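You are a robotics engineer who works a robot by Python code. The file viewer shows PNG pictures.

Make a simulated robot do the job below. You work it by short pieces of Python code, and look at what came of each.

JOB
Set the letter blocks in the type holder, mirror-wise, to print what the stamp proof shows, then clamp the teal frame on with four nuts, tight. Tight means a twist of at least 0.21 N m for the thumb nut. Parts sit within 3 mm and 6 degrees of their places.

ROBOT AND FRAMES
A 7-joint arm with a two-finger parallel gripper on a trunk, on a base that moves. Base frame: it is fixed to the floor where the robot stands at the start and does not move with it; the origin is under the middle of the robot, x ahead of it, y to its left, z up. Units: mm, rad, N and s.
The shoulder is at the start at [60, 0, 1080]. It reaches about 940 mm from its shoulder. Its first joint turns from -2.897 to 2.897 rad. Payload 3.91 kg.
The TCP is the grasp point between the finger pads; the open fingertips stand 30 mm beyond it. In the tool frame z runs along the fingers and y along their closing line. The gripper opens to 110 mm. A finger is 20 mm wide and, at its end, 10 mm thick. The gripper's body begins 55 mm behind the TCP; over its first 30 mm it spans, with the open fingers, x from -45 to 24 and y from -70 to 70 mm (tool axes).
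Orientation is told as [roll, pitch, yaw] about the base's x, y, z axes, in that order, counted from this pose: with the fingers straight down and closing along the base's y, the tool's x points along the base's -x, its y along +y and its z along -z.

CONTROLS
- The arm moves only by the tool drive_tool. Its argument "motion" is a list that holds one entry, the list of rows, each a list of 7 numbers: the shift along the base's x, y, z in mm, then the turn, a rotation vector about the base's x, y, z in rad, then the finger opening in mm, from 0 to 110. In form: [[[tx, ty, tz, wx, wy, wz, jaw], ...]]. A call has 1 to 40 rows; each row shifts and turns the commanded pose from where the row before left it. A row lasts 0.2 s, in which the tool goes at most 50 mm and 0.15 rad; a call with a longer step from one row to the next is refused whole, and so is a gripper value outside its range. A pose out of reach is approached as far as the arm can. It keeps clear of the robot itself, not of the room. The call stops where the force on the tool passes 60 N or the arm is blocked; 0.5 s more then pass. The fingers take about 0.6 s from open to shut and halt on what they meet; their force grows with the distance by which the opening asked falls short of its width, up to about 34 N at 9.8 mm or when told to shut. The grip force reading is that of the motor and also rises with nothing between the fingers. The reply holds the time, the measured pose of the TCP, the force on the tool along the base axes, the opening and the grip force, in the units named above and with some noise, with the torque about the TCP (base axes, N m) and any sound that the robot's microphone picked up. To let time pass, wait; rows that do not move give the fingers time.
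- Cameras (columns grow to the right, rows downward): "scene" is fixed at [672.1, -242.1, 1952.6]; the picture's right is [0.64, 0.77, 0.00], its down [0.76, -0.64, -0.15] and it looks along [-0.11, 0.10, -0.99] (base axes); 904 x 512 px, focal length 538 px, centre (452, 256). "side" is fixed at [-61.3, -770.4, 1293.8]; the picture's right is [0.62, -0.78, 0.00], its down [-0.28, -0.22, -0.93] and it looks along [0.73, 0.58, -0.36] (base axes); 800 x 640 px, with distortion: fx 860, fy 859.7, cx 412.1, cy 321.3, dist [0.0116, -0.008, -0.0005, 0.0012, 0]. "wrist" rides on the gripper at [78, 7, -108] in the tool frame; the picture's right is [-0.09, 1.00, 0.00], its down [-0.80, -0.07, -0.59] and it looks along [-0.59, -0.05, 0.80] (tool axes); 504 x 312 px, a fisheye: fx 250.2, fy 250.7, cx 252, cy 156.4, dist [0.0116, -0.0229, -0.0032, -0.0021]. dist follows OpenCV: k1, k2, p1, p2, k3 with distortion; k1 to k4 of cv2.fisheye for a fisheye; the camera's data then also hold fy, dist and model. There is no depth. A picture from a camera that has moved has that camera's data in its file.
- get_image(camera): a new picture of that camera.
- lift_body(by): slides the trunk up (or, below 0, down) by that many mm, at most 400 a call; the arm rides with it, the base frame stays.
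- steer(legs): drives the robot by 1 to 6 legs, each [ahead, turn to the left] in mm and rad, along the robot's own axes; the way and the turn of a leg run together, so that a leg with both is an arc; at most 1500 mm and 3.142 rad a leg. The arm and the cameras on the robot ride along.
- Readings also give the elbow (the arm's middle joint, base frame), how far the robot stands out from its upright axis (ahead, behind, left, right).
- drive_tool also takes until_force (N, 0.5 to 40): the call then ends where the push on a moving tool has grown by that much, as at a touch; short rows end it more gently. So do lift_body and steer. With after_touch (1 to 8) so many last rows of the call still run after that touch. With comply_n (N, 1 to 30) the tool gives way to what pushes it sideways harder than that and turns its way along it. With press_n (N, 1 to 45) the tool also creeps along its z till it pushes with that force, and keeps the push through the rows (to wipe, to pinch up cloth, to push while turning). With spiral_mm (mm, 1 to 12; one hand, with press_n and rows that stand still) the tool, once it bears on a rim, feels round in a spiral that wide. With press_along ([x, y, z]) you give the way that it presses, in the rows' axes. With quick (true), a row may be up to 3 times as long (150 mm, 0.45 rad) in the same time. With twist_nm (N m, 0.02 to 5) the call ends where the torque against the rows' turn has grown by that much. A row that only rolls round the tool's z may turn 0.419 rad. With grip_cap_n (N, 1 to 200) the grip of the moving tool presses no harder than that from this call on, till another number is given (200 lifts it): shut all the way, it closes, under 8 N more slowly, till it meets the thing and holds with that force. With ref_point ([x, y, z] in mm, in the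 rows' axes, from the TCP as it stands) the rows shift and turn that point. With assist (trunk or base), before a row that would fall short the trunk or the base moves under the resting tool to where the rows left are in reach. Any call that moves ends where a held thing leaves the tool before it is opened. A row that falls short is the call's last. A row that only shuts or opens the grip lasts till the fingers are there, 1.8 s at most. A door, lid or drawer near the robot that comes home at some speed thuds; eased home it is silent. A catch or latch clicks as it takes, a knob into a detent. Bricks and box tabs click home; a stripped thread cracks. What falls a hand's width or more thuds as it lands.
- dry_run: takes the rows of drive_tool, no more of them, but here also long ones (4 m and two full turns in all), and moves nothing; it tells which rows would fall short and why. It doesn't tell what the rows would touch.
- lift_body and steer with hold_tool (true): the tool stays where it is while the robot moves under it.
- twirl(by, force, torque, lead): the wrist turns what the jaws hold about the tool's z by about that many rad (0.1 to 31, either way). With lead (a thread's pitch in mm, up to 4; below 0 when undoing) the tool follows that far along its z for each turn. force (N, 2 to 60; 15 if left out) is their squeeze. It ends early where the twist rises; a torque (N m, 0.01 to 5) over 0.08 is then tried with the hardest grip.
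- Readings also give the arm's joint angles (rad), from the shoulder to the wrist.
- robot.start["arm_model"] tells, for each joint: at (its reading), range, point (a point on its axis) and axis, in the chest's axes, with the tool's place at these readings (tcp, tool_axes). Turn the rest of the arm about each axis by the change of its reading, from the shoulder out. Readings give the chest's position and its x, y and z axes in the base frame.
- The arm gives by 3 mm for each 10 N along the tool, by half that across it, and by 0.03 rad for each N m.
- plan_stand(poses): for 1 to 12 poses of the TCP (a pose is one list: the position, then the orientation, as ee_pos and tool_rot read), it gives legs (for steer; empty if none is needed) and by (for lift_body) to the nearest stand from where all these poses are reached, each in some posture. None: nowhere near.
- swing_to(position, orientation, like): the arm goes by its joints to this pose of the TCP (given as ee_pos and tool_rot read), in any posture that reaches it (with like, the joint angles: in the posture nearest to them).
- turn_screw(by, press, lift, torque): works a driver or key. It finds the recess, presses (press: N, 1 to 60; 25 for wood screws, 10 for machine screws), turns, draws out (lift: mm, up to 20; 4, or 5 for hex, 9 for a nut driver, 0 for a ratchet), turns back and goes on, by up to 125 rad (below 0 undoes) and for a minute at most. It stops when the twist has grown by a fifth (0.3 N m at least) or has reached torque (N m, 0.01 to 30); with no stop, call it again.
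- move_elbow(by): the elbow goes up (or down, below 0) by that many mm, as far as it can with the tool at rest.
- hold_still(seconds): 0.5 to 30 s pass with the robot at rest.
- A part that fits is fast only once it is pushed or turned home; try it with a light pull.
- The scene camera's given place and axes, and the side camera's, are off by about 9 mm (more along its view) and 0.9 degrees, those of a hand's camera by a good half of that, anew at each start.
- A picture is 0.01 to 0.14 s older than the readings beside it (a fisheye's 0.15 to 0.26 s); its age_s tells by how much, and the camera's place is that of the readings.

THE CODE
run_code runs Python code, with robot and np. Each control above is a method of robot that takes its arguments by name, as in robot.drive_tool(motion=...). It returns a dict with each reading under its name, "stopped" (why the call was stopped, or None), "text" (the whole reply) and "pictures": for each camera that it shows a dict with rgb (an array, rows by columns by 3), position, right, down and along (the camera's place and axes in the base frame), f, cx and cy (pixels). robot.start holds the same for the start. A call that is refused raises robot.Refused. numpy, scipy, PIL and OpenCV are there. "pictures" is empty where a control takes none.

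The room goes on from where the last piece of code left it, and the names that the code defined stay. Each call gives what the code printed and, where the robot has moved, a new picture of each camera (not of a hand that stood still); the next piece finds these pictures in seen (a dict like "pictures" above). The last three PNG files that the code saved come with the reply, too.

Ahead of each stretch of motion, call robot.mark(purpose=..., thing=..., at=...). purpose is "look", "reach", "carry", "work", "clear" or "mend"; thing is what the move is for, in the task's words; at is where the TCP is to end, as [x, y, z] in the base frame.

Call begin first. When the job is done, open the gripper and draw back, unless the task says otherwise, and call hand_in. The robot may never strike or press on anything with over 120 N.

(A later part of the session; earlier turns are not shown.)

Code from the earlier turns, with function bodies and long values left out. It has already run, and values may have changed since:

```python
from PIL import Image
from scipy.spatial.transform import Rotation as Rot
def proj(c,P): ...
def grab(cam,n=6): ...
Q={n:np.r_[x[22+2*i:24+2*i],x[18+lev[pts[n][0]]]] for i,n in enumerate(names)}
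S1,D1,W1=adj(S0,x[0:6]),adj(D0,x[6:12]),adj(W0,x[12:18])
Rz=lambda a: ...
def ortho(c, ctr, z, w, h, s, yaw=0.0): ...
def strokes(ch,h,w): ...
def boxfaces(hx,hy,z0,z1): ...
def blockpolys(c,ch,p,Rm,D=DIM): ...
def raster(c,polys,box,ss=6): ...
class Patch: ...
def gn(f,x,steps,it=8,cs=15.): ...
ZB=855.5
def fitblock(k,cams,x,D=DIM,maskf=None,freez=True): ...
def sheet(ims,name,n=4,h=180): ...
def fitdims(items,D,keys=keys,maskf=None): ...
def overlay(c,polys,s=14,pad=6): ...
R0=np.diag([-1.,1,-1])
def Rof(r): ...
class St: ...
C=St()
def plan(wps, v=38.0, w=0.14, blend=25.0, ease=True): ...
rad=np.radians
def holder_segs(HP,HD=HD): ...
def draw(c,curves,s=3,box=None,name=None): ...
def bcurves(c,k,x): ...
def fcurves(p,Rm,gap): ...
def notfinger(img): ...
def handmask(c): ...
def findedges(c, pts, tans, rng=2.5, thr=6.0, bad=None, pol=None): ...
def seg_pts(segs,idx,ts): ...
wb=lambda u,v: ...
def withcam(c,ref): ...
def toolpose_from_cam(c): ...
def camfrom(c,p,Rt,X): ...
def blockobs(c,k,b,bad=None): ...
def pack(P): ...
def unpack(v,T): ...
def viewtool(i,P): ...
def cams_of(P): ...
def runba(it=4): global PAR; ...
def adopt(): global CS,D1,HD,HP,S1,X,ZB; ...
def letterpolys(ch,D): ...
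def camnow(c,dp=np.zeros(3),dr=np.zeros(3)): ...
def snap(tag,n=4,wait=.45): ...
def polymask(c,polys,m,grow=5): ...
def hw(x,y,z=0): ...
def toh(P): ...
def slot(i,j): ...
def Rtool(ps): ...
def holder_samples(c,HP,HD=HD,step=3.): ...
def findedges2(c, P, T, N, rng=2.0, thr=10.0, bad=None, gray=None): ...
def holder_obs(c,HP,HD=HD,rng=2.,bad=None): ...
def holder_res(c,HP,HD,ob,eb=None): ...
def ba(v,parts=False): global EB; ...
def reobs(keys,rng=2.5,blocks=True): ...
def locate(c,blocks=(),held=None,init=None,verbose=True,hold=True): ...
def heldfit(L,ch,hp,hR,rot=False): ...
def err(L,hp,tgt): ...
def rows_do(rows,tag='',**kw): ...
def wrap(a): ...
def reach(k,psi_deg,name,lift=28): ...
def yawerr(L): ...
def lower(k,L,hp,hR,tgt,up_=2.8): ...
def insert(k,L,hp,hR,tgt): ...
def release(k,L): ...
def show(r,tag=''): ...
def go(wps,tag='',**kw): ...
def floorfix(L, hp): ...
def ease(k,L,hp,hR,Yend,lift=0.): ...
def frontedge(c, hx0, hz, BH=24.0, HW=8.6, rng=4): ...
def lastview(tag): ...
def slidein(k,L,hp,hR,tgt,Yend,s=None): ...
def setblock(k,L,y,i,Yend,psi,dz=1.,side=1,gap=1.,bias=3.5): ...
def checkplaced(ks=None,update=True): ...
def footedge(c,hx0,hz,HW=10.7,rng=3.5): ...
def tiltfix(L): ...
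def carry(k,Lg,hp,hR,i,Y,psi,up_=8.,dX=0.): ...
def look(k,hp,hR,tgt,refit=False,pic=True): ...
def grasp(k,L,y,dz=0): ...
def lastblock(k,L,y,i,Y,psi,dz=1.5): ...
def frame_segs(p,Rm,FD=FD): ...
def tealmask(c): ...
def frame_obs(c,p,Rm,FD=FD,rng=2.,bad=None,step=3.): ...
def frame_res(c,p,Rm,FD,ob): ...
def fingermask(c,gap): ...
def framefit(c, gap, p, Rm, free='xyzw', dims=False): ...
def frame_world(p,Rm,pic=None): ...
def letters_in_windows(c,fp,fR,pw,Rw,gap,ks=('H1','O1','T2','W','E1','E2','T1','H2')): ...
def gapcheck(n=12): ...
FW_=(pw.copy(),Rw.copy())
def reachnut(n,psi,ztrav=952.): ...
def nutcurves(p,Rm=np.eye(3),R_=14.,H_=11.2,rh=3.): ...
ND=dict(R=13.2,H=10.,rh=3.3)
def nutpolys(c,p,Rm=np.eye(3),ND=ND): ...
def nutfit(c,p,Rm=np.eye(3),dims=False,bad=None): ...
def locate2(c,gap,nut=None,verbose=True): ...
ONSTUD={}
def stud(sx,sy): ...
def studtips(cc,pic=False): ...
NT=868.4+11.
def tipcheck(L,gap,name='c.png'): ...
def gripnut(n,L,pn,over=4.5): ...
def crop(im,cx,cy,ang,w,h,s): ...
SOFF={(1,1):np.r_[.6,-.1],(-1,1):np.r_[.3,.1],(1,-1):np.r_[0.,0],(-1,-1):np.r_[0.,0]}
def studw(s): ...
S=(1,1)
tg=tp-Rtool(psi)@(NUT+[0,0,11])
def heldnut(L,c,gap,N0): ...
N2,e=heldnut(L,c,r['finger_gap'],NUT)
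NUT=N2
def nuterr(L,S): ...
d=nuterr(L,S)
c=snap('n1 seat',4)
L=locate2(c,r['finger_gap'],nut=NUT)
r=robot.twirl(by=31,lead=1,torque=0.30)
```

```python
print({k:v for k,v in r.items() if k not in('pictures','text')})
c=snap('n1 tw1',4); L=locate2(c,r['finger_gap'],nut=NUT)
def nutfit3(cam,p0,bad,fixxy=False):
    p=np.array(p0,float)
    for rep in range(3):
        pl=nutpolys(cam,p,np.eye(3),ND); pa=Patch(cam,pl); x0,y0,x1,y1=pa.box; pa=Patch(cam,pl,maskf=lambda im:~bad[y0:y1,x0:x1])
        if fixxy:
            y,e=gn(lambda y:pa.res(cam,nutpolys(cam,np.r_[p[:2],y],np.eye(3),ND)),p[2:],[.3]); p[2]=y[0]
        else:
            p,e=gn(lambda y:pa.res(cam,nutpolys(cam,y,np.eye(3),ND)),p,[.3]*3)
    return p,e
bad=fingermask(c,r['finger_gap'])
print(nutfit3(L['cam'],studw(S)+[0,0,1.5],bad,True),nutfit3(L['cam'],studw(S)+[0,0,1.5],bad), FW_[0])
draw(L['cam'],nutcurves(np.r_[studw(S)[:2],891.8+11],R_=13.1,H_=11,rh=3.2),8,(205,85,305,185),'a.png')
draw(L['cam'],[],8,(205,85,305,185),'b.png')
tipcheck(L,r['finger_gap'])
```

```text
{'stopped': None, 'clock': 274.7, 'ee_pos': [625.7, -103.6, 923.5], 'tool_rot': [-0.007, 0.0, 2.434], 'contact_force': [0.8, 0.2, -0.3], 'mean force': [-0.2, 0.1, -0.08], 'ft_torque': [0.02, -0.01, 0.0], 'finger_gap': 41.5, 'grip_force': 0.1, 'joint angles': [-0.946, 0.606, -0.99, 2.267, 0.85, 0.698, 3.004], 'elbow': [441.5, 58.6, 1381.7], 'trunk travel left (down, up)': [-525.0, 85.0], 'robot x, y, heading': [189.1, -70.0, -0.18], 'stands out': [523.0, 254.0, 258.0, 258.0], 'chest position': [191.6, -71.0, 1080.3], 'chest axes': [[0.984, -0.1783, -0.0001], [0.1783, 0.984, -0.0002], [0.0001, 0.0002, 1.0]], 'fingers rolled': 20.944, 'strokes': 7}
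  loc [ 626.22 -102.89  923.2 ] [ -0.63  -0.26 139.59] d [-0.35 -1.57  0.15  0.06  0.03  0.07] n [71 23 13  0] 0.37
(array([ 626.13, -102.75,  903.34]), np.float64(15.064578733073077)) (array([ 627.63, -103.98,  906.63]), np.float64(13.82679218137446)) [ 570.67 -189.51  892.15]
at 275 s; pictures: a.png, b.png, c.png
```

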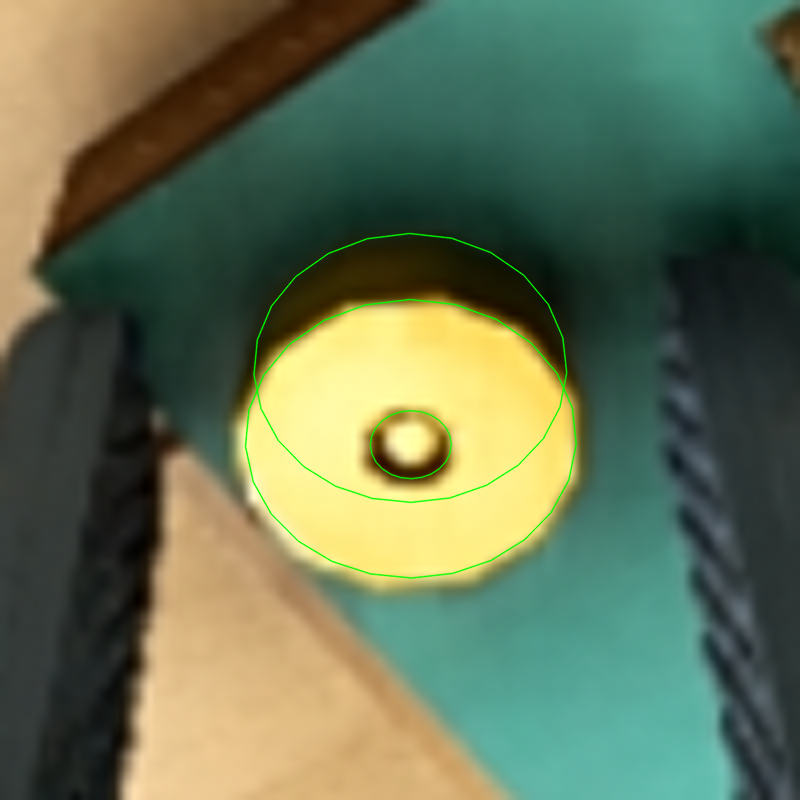

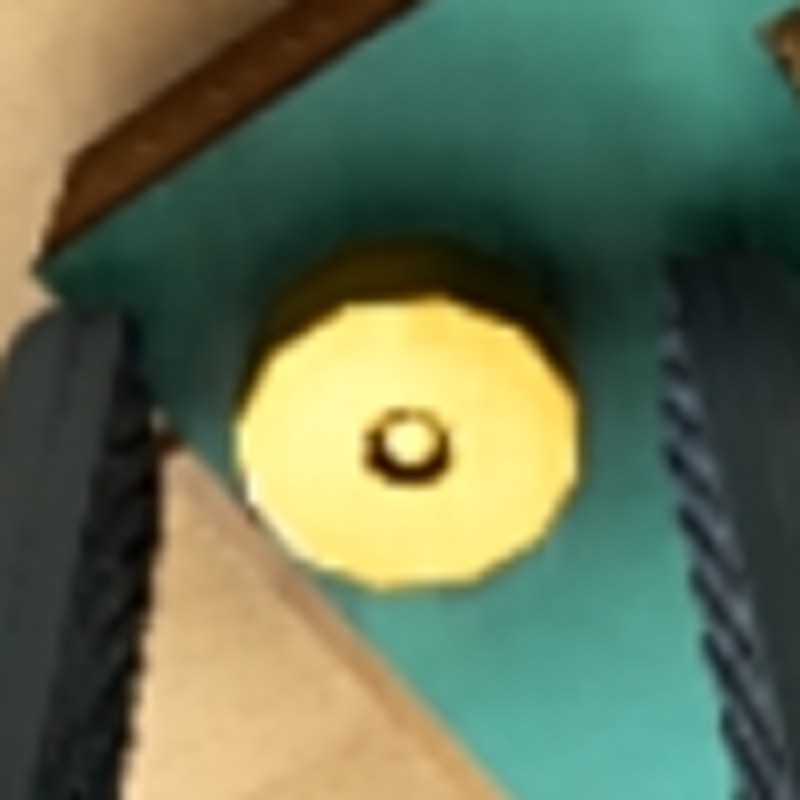

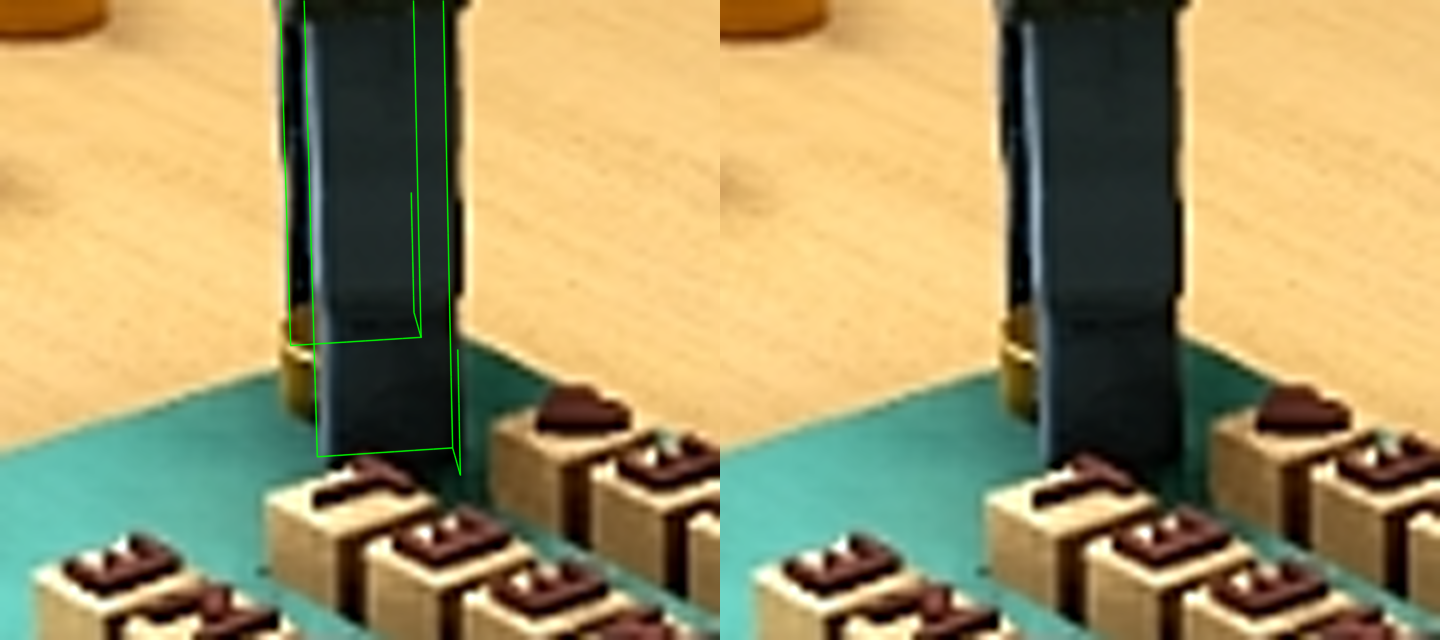

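```python
r=rows_do([[0,0,2.2,0,0,0,41.5]],'raise')
r=robot.twirl(by=15,lead=1,torque=0.30); C.r=r; print(r['text'])
c=snap('n1 tw2',4); L=locate2(c,r['finger_gap'],nut=NUT)
bad=fingermask(c,r['finger_gap'])
print(nutfit3(L['cam'],studw(S)+[0,0,1.5],bad,True))
draw(L['cam'],nutcurves(np.r_[studw(S)[:2],892.15+11],R_=13.1,H_=11,rh=3.2),8,(205,85,305,185),'a.png')
tipcheck(L,r['finger_gap'])
```

```text
raise t 275.3 pos [626.3, -103.1, 925.6] rot [ -0.4   0.  139.5] F [-0.1, 0.0, 0.2] gap 41.5 grip 0.1 
clock: 331.7
ee_pos: [626.5, -102.4, 923.1]
tool_rot: [0.001, 0.007, -1.355]
contact_force: [-0.3, -0.3, 0.9]
mean force: [-0.06, 0.0, -0.02]
ft_torque: [0.0, 0.03, 0.03]
finger_gap: 41.2
grip_force: 0.1
joint angles: [-0.433, 0.403, -0.358, 2.262, 0.291, 0.52, 1.023]
elbow: [431.2, -46.8, 1417.0]
trunk travel left (down, up): [-525.0, 85.0]
robot x, y, heading: [189.1, -70.0, -0.18]
stands out: [495.0, 254.0, 258.0, 258.0]
chest position: [191.5, -71.1, 1080.3]
chest axes: [[0.984, -0.1783, 0.0], [0.1783, 0.984, -0.0001], [0.0001, 0.0001, 1.0]]
fingers rolled: 10.001
strokes: 6
stopped: the twist at the wrist rose to the torque asked for
  loc [ 626.38 -103.23  924.5 ] [ -0.18   0.27 -77.46] d [ 0.33 -1.37  0.15  0.06  0.04  0.05] n [15 52 61  0] 0.21
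(array([ 626.13, -102.75,  903.02]), np.float64(11.549005291966))
at 332 s; pictures: scene, wrist, side, a.png, c.png
```

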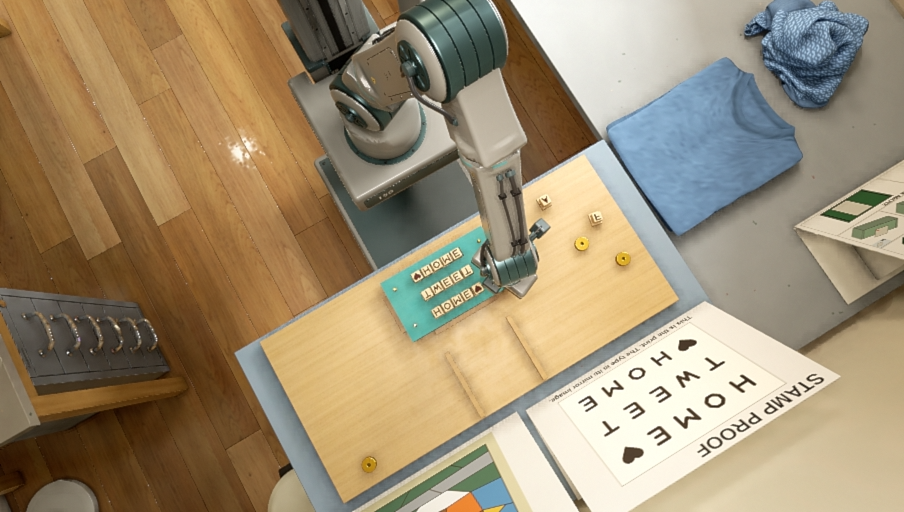

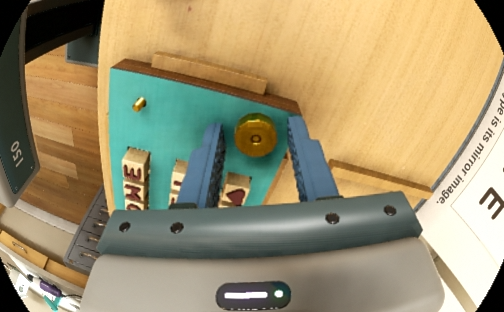

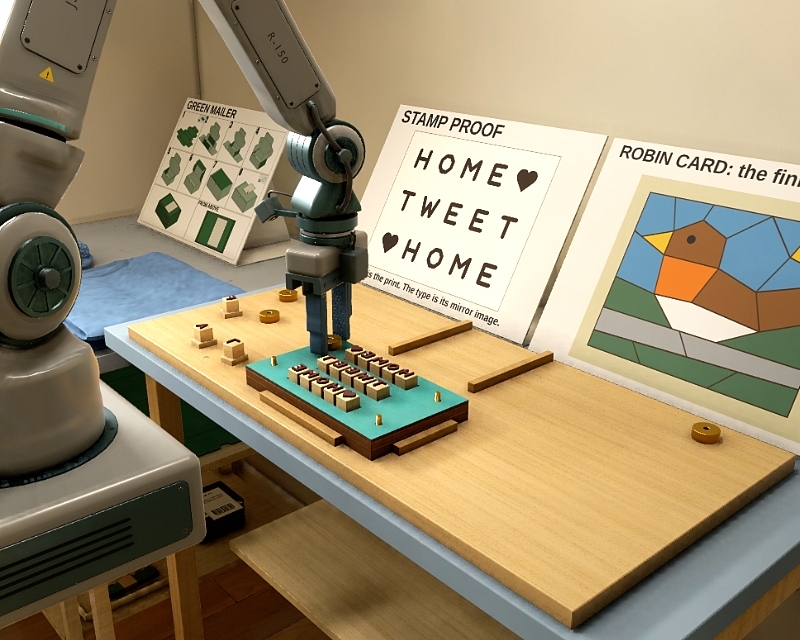

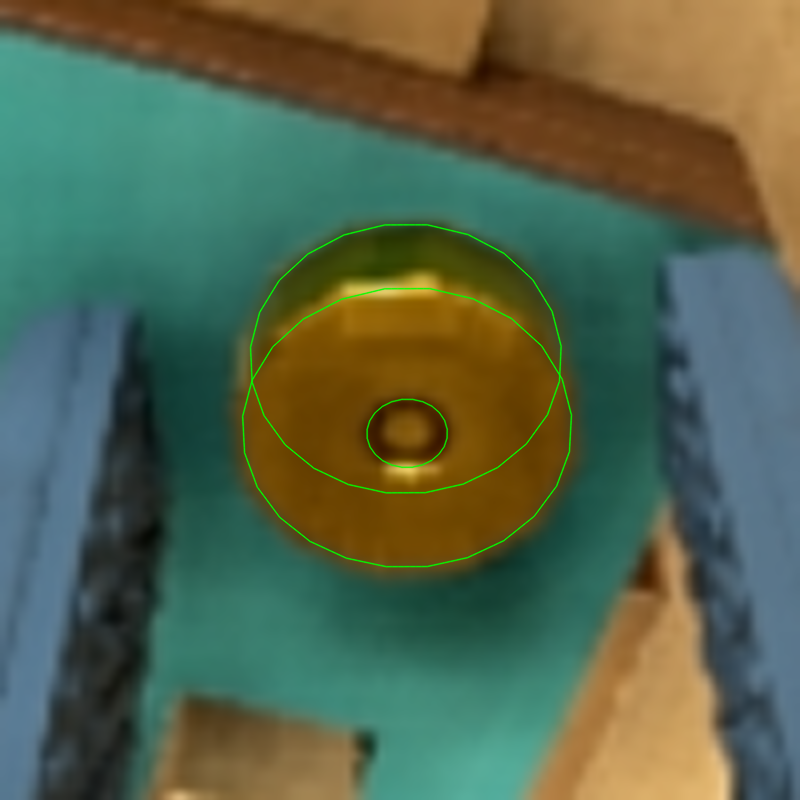

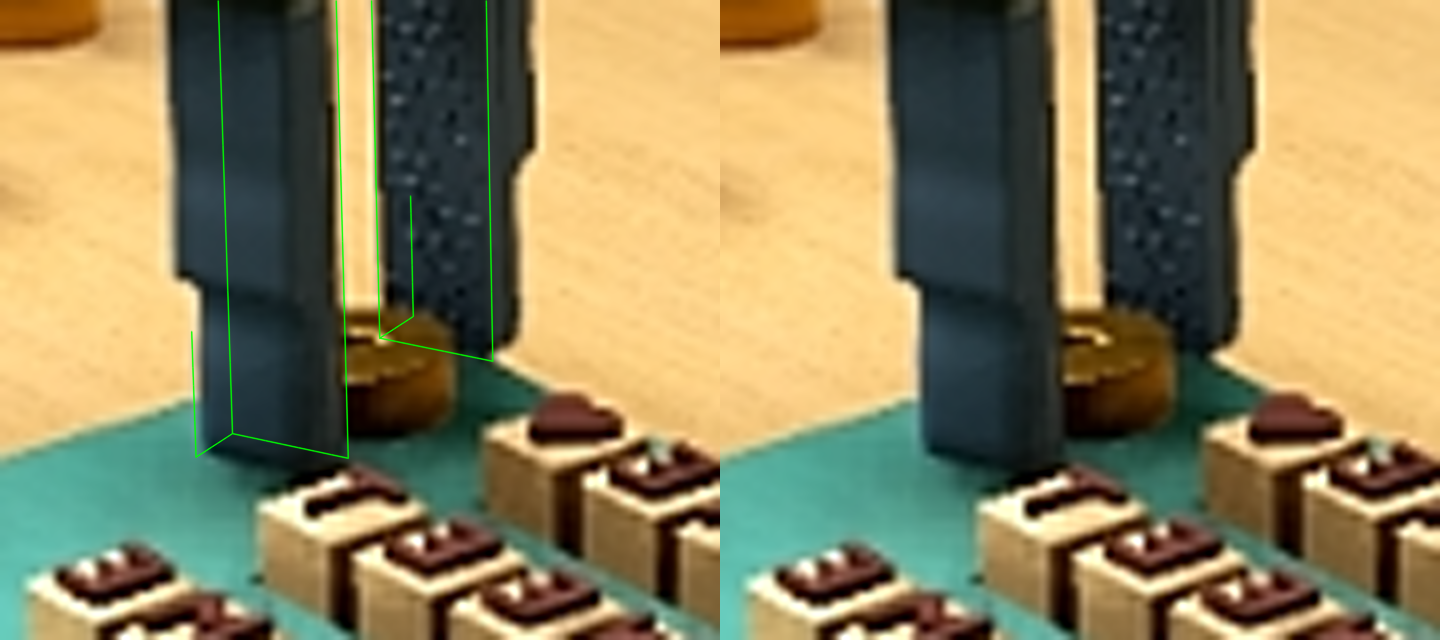

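```python
ONSTUD[(1,1)]=np.r_[studw((1,1))[:2],903.1]
C.p=L['p'].copy(); C.yaw=L['yaw']; C.jaw=41.5
def reachnut(n,psi,ztrav=952.,h=9.):
    p=Q[n]; robot.mark(purpose='reach',thing='thumb nut',at=[float(p[0]),float(p[1]),float(ZB+33)])
    hov=np.r_[p[:2],NT+30+h]
    rows,end=plan([((*C.p[:2],ztrav),C.yaw,C.jaw),((*hov[:2],ztrav-4),rad(psi),42),(hov,rad(psi),42)],v=34,blend=12)
    r=rows_do(rows+[[0,0,0,0,0,0,42]],'hover'+n); C.p=end[:3].copy(); C.yaw=end[3]
    return snap('hover'+n)
print(Q['n2'],Q['n3'],Q['n4'])
c=reachnut('n2',-100); r=C.r
def locfree(c,r):
    # tool pose without the frame in view: mean of the two noisy readings plus the offsets seen so far
    p0,Rt0=toolpose_from_cam(c); pa=p0+[.2,-1.2,.75]; pb=np.array(r['ee_pos'])+[.4,.0,1.0]
    p=(pa+pb)/2; Rt=Rot.from_rotvec(np.radians([.05,.03,0])).as_matrix()@Rt0; e=Rot.from_matrix(Rt@R0).as_euler('xyz')
    print('  free',p,np.degrees(e),'spread',pa-pb)
    return dict(p=p,R=Rt,yaw=e[2],e=e,cam=camfrom(c,p,Rt,X))
L=locfree(c,r)
pn,e,nd=nutfit(L['cam'],np.r_[Q['n2'][:2],NT],bad=fingermask(c,r['finger_gap'])); print(pn,e,L['R'].T@(pn-L['p']))
draw(L['cam'],nutcurves(pn,R_=13.1,H_=11,rh=3.2),8,(205,65,305,165),'a.png')
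tipcheck(L,r['finger_gap'])
```

```text
[682.53  66.91 879.91] [757.49 108.33 879.91] [ 736.18 -523.31  879.91]
hovern2 t 333.7 pos [683.4, 69.3, 918.1] rot [  -0.1    0.2 -100. ] F [-0.1, -0.9, -0.3] gap 41.2 grip 0.1 
  free [683.67  68.28 919.88] [  0.     0.1  -99.94] spread [-0.26 -2.03  1.57]
[683.46  69.54 879.4 ] 14.160282824364261 [ 1.13 -0.42 40.49]
at 334 s; pictures: scene, wrist, side, a.png, c.png
```

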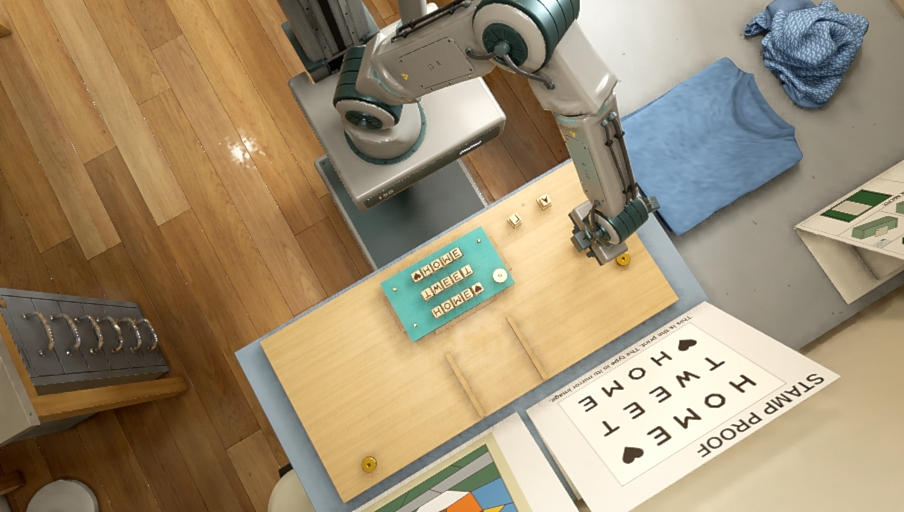

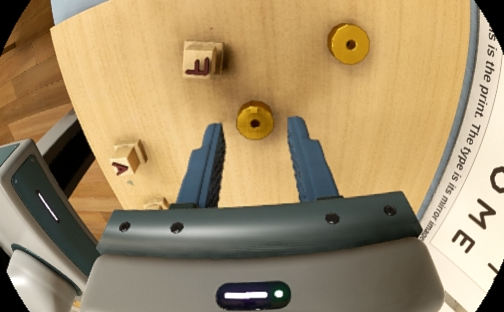

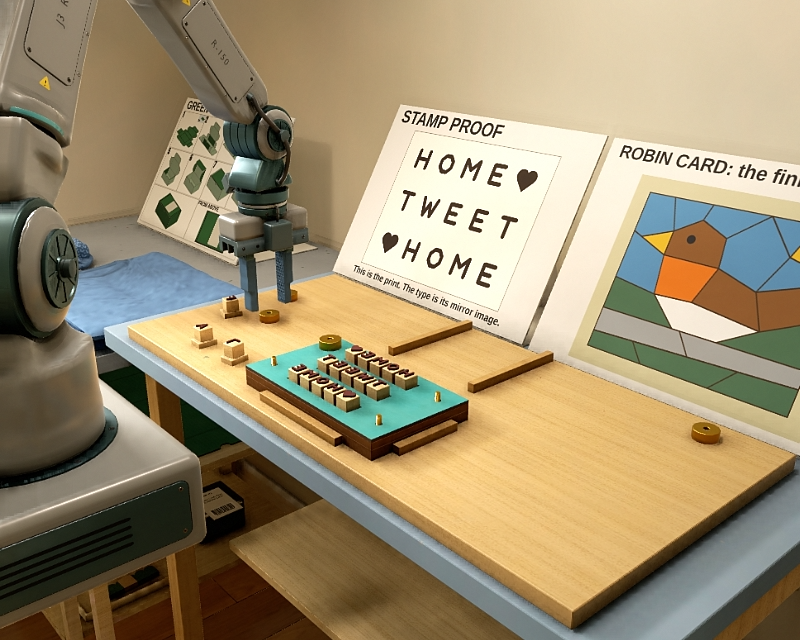

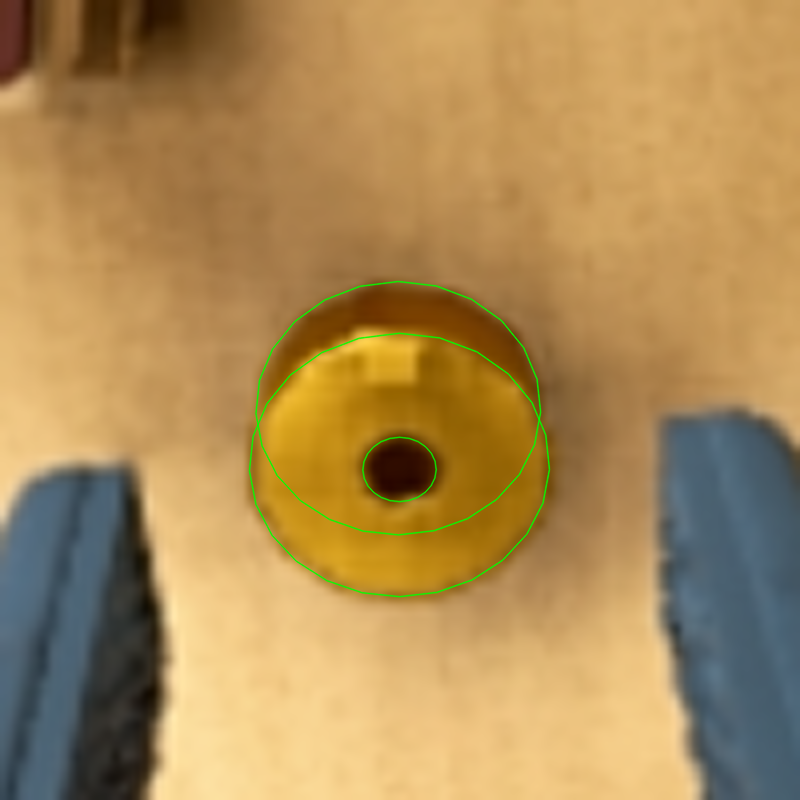

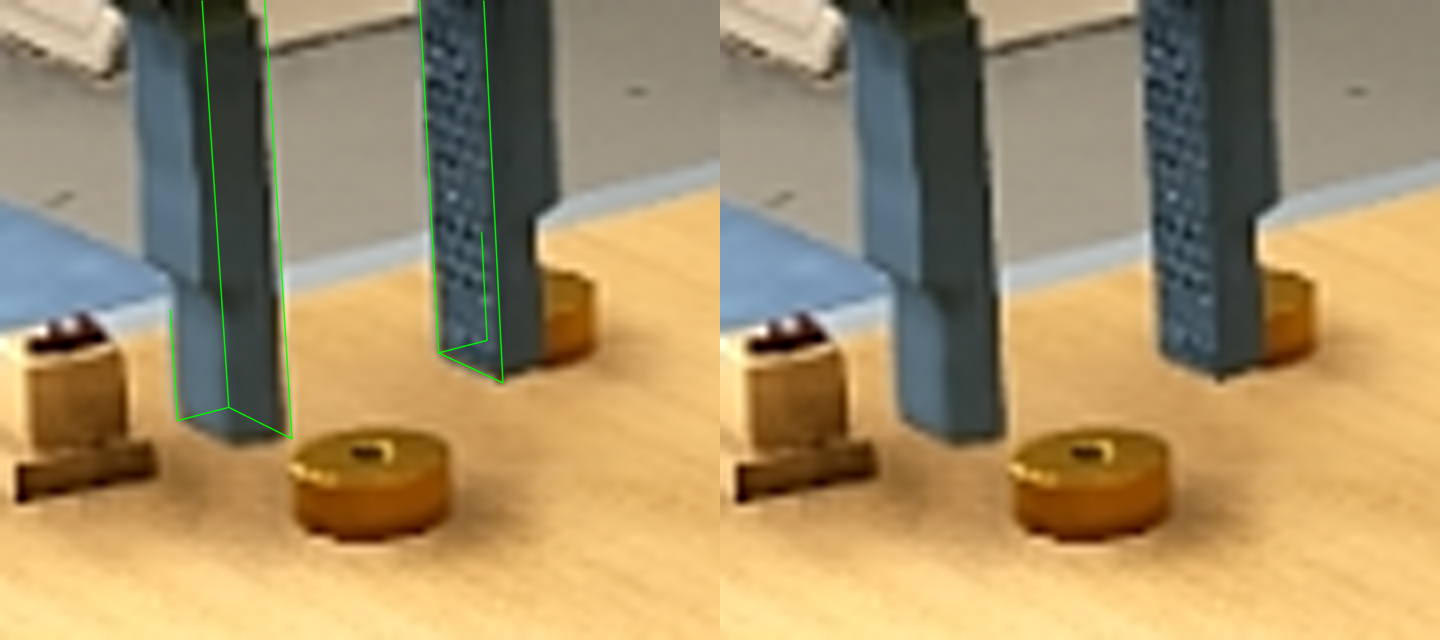

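```python
def sidecheck(L,gap,pts,name='c.png',s=12,hw_=(30,30,25)):
    d_=withcam(grab('side',4),D1); q=proj(d_,L['p']+[0,0,-30])[0].astype(int)
    box=(max(q[0]-hw_[0],0),max(q[1]-hw_[1],0),min(q[0]+hw_[0],800),min(q[1]+hw_[2],640))
    cv=[]
    for sg in (1,-1):
        y0=sg*gap/2; y1=sg*(gap/2+10)
        for V in ([[10,y0,30],[10,y1,30],[-10,y1,30],[-10,y0,30],[10,y0,30]],*[[[x_,y_,30],[x_,y_,10]] for x_ in(10,-10) for y_ in (y0,y1)]):
            cv.append(np.array(V,float)@L['R'].T+L['p'])
    for p_ in pts: cv+=nutcurves(p_,R_=13.3,H_=11,rh=3.2)
    Image.fromarray(np.hstack([draw(d_,cv,s,box),draw(d_,[],s,box)])).save(name)
    return d_
d_=sidecheck(L,r['finger_gap']+1,[pn])
print(nutfit(d_,np.r_[pn[:2],NT]), proj(d_,pn), proj(d_,np.r_[Q['n2'][:2],NT]))
print(nutfit3(L['cam'],pn,fingermask(c,r['finger_gap'])))
```

```text
(array([682.6 ,  66.62, 879.4 ]), np.float64(15.682527941352555), {'R': 13.1, 'H': 11.0, 'rh': 3.2}) [[267.97 311.84]] [[268.76 312.46]]
(array([683.51,  69.58, 879.48]), np.float64(14.145933371787269))
at 334 s; pictures: c.png
```

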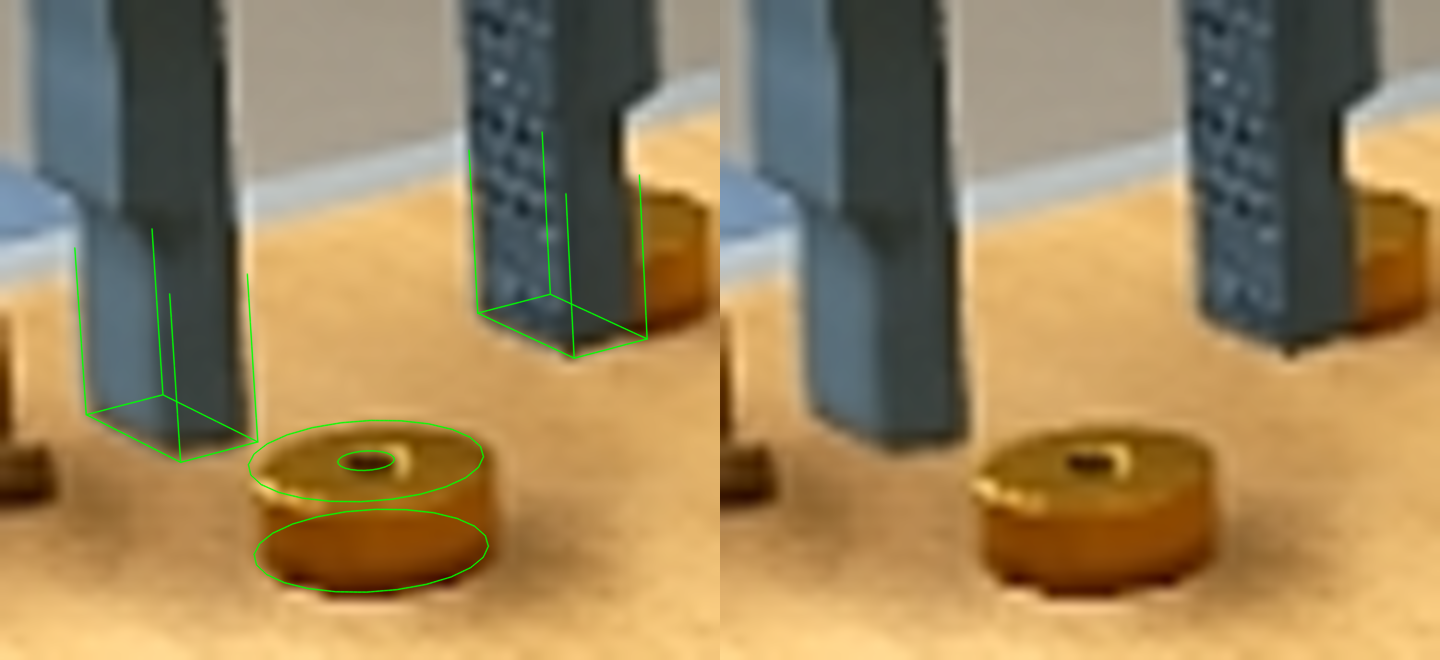

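```python
def downshut(n,dx,dy,dz):
    return rows_do([[dx*.6,dy*.6,dz*.35,0,0,0,42],[dx*.4,dy*.4,dz*.4,0,0,0,42],[0,0,dz*.25,0,0,0,38],[0,0,0,0,0,0,33],[0,0,0,0,0,0,0],[0,0,0,0,0,0,0]],'grip '+n)
r=downshut('n2',-.3,.2,-18.3)
c=snap('n2 held',4); L=locfree(c,r)
bad=fingermask(c,r['finger_gap'])
pn,e,nd=nutfit(L['cam'],np.r_[L['p'][:2],NT],bad=bad); NUT=L['R'].T@(pn-L['p']); print(pn,e,NUT)
draw(L['cam'],nutcurves(pn,R_=13.1,H_=11,rh=3.2)+fcurves(L['p'],L['R'],27.3),8,(205,85,305,185),'a.png')
d_=sidecheck(L,r['finger_gap']+1,[pn])
```

```text
grip n2 t 335.6 pos [682.9, 68.0, 899.2] rot [  0.1   0.2 -99.9] F [-0.3, -0.4, -0.6] gap 26.7 grip 33.8 
  free [682.29  68.34 900.95] [  0.06   0.23 -99.93] spread [-2.02  0.68  1.49]
[682.06  67.92 879.4 ] 13.22215738897586 [-0.54 -0.18 21.54]
at 336 s; pictures: scene, wrist, side, a.png, c.png
```

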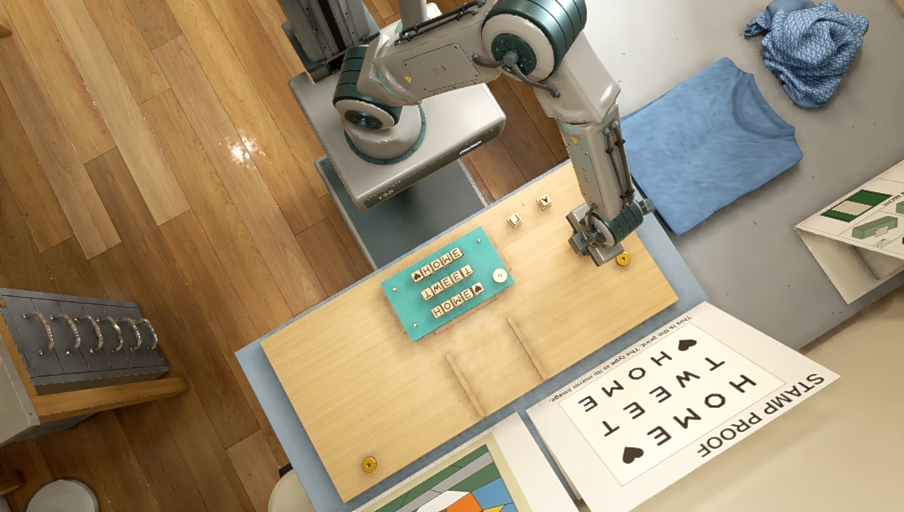

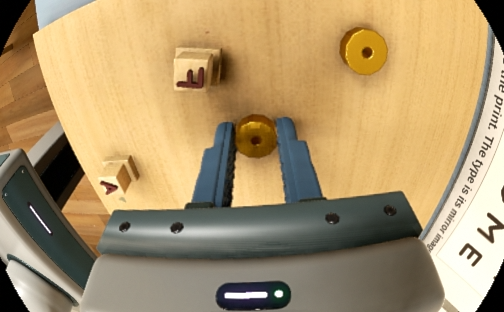

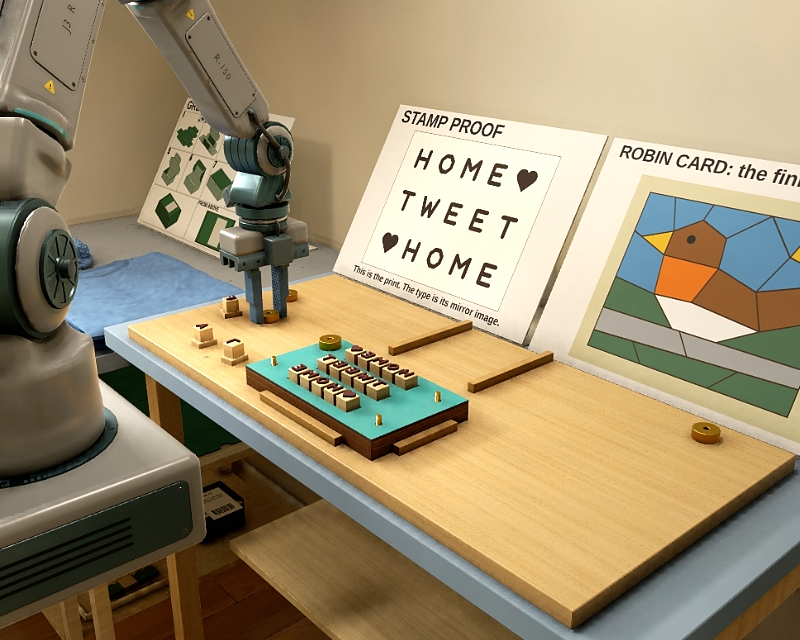

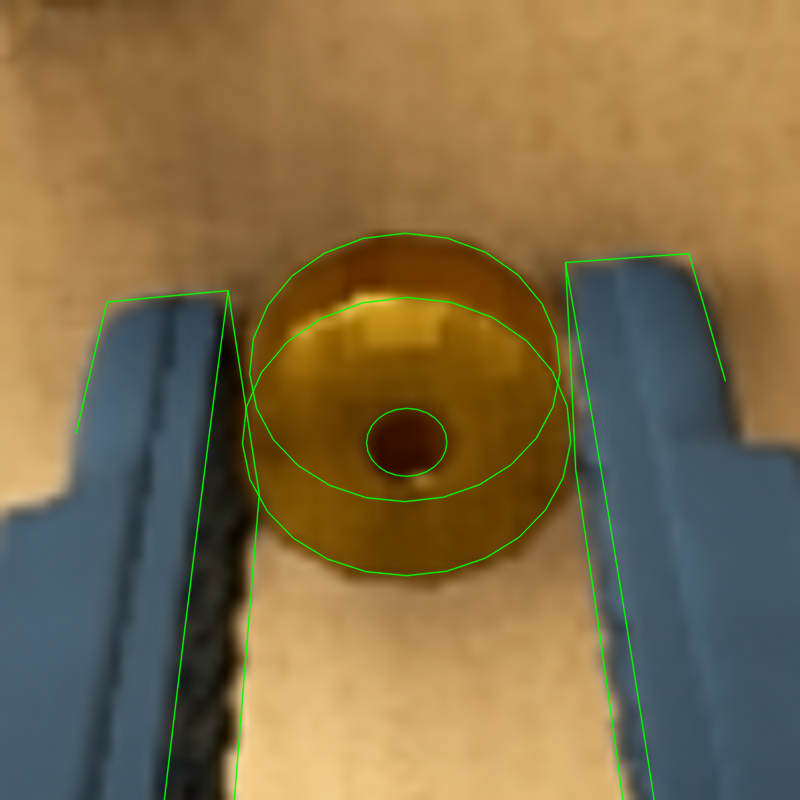

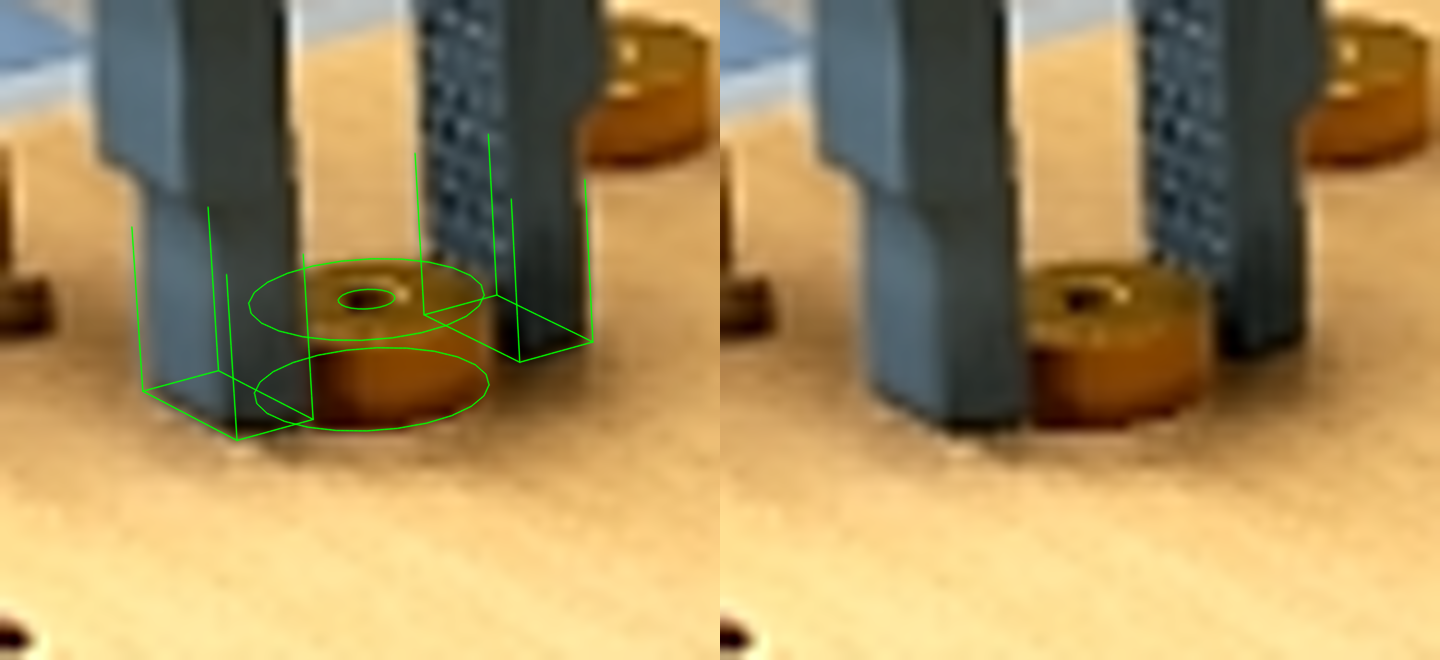

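```python
SOFF[(-1,-1)]=np.r_[.3,-.1]; SOFF[(1,-1)]=np.r_[.55,-.1]
NUT=np.r_[-.65,-.1,21.75]
def carrynut(S,psi,L,ztrav=955.,hov=4.5):
    global tg
    C.p=L['p'].copy(); C.yaw=L['yaw']; C.jaw=0.
    psi=rad(psi); tg=studw(S)-Rtool(psi)@(NUT+[0,0,11])
    robot.mark(purpose='carry',thing='thumb nut',at=[float(a) for a in tg])
    rows,end=plan([((*C.p[:2],ztrav),C.yaw,0),((*tg[:2],ztrav-2),psi,0),(tg+[0,0,hov],psi,0)],v=34,blend=12)
    r=rows_do(rows+[[0,0,0,0,0,0,0]],'carry'); C.p=end[:3].copy(); C.yaw=end[3]
    c=snap('hover stud',4); L=locate2(c,r['finger_gap'],nut=NUT)
    print('held',heldnut(L,c,r['finger_gap'],NUT),'err',nuterr(L,S))
    return r,c,L
S=(-1,-1)
r,c,L=carrynut(S,-100,L)
ONSTUD[S]=studw(S)+[0,0,60]; studtips(L['cam']); del ONSTUD[S]
draw(L['cam'],nutcurves(L['p']+L['R']@NUT,R_=13.1,H_=11,rh=3.2)+fcurves(L['p'],L['R'],27.3),8,(205,85,305,185),'a.png')
def sidecheck2(L,gap,S,name='c.png',s=12):
    d_=withcam(grab('side',4),D1); q=proj(d_,L['p']+[0,0,-30])[0].astype(int)
    box=(q[0]-30,q[1]-27,q[0]+30,q[1]+28); cv=[]
    for sg in (1,-1):
        y0=sg*gap/2; y1=sg*(gap/2+10)
        cv.append(np.array([[10,y0,30],[10,y1,30],[-10,y1,30],[-10,y0,30],[10,y0,30]],float)@L['R'].T+L['p'])
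    cv+=nutcurves(L['p']+L['R']@NUT,R_=13.3,H_=11,rh=3.2)+nutcurves(studw(S),R_=3,H_=10,rh=2.2)
    Image.fromarray(np.hstack([draw(d_,cv,s,box),draw(d_,[],s,box)])).save(name)
sidecheck2(L,r['finger_gap']+1,S)
```

```text
carry t 339.0 pos [517.1, -276.5, 935.9] rot [ -0.1   0.2 -99.9] F [-0.2, -0.1, -1.0] gap 26.7 grip 34.0 
  loc [ 517.67 -277.77  940.59] [ -0.07   0.22 -99.83] d [ 0.66 -0.87  3.63  0.05  0.02  0.04] n [51 41  0 29] 0.24
held (array([-1.32, -0.15, 21.75]), np.float64(11.65197437906316)) err [-2.27  2.36 -5.94]
  stud 1 -1 seen off by [ 0.13 -0.02] 24.5
at 339 s; pictures: scene, wrist, side, a.png, c.png
```

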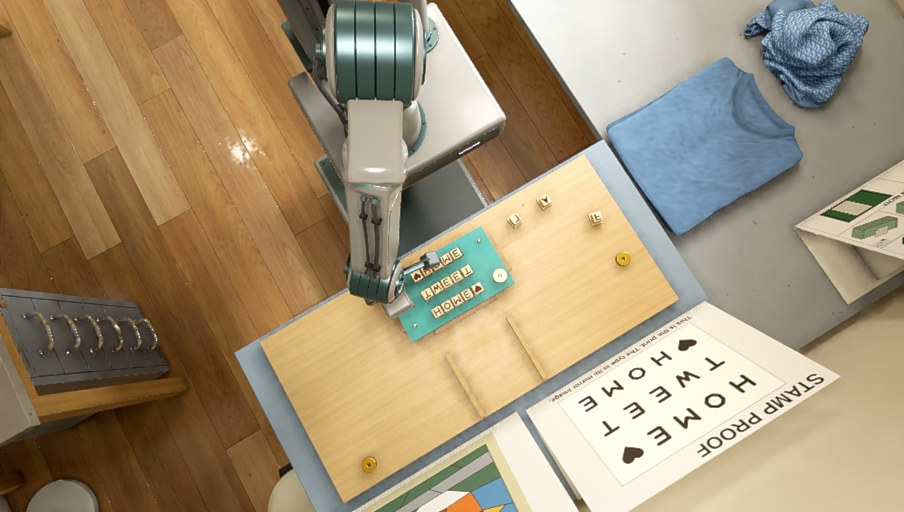

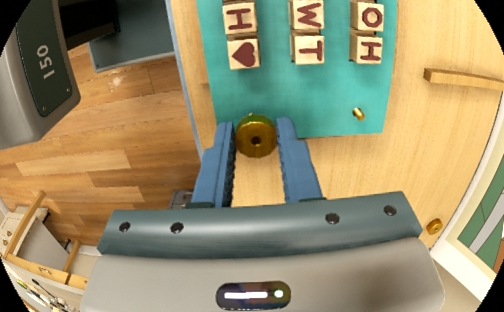

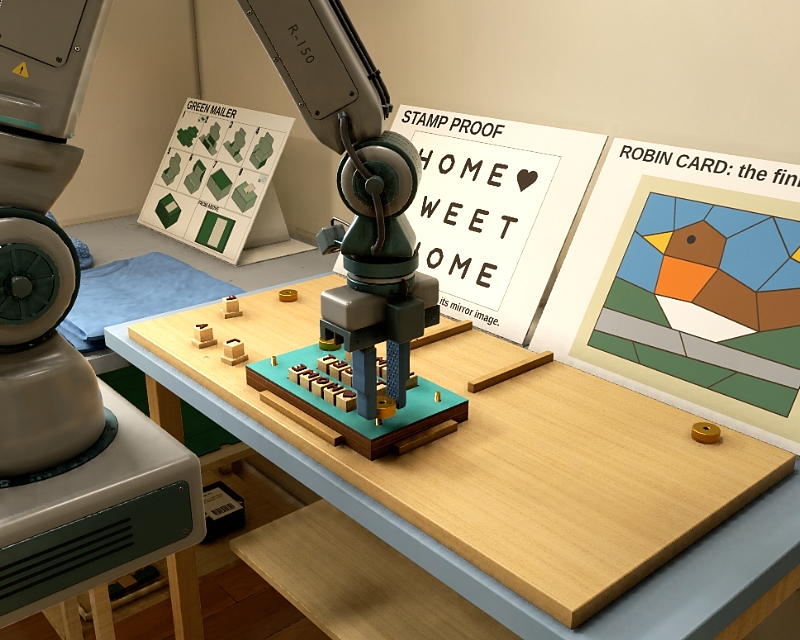

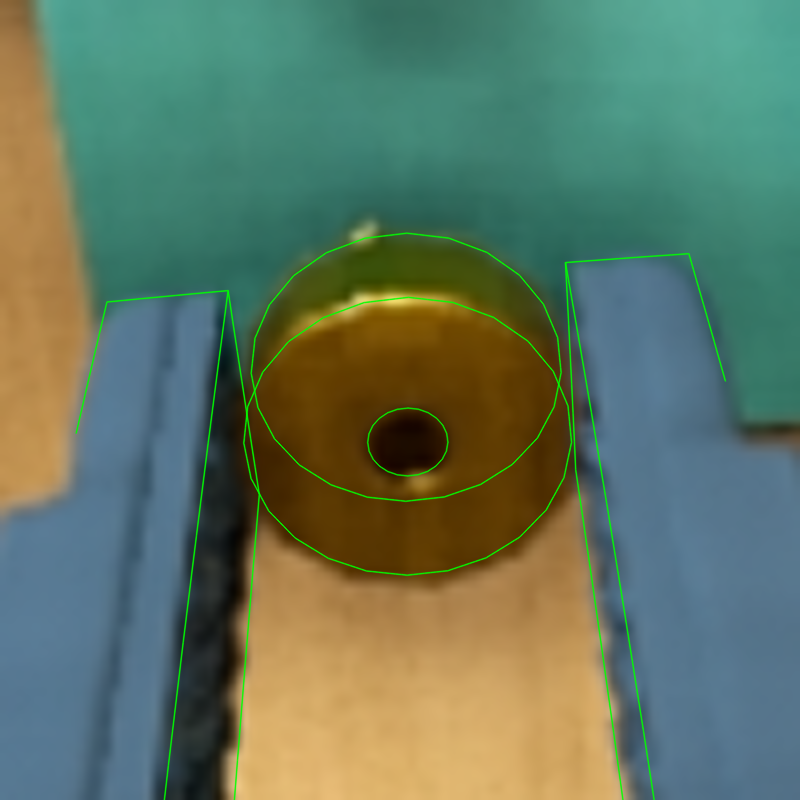

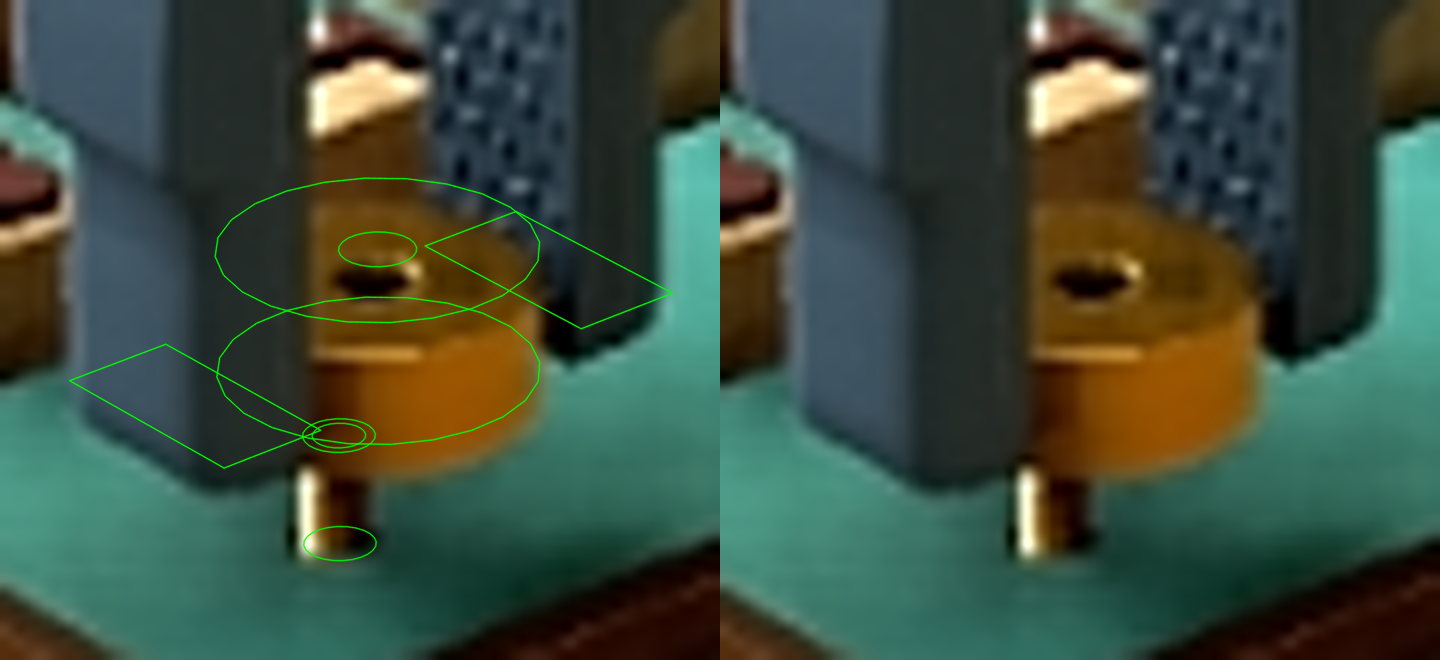

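```python
NUT=np.r_[-1.1,-.15,21.75]
r=rows_do([[-2.2,2.7,-.8,0,0,0,0]],'centre n2')
c=snap('n2 centred',4); L=locate2(c,r['finger_gap'],nut=NUT); print(nuterr(L,S))
sidecheck2(L,r['finger_gap']+1,S)
```

```text
centre n2 t 339.6 pos [514.7, -275.0, 937.1] rot [  0.1   0.2 -99.9] F [0.1, 0.0, 0.3] gap 26.7 grip 33.7 
  loc [ 516.03 -275.65  936.21] [  0.07   0.14 -99.81] d [ 2.22 -1.57 -2.63  0.04  0.03  0.03] n [53 40  0 30] 0.23
[-0.57  0.74 -1.55]
at 340 s; pictures: scene, wrist, side, c.png
```

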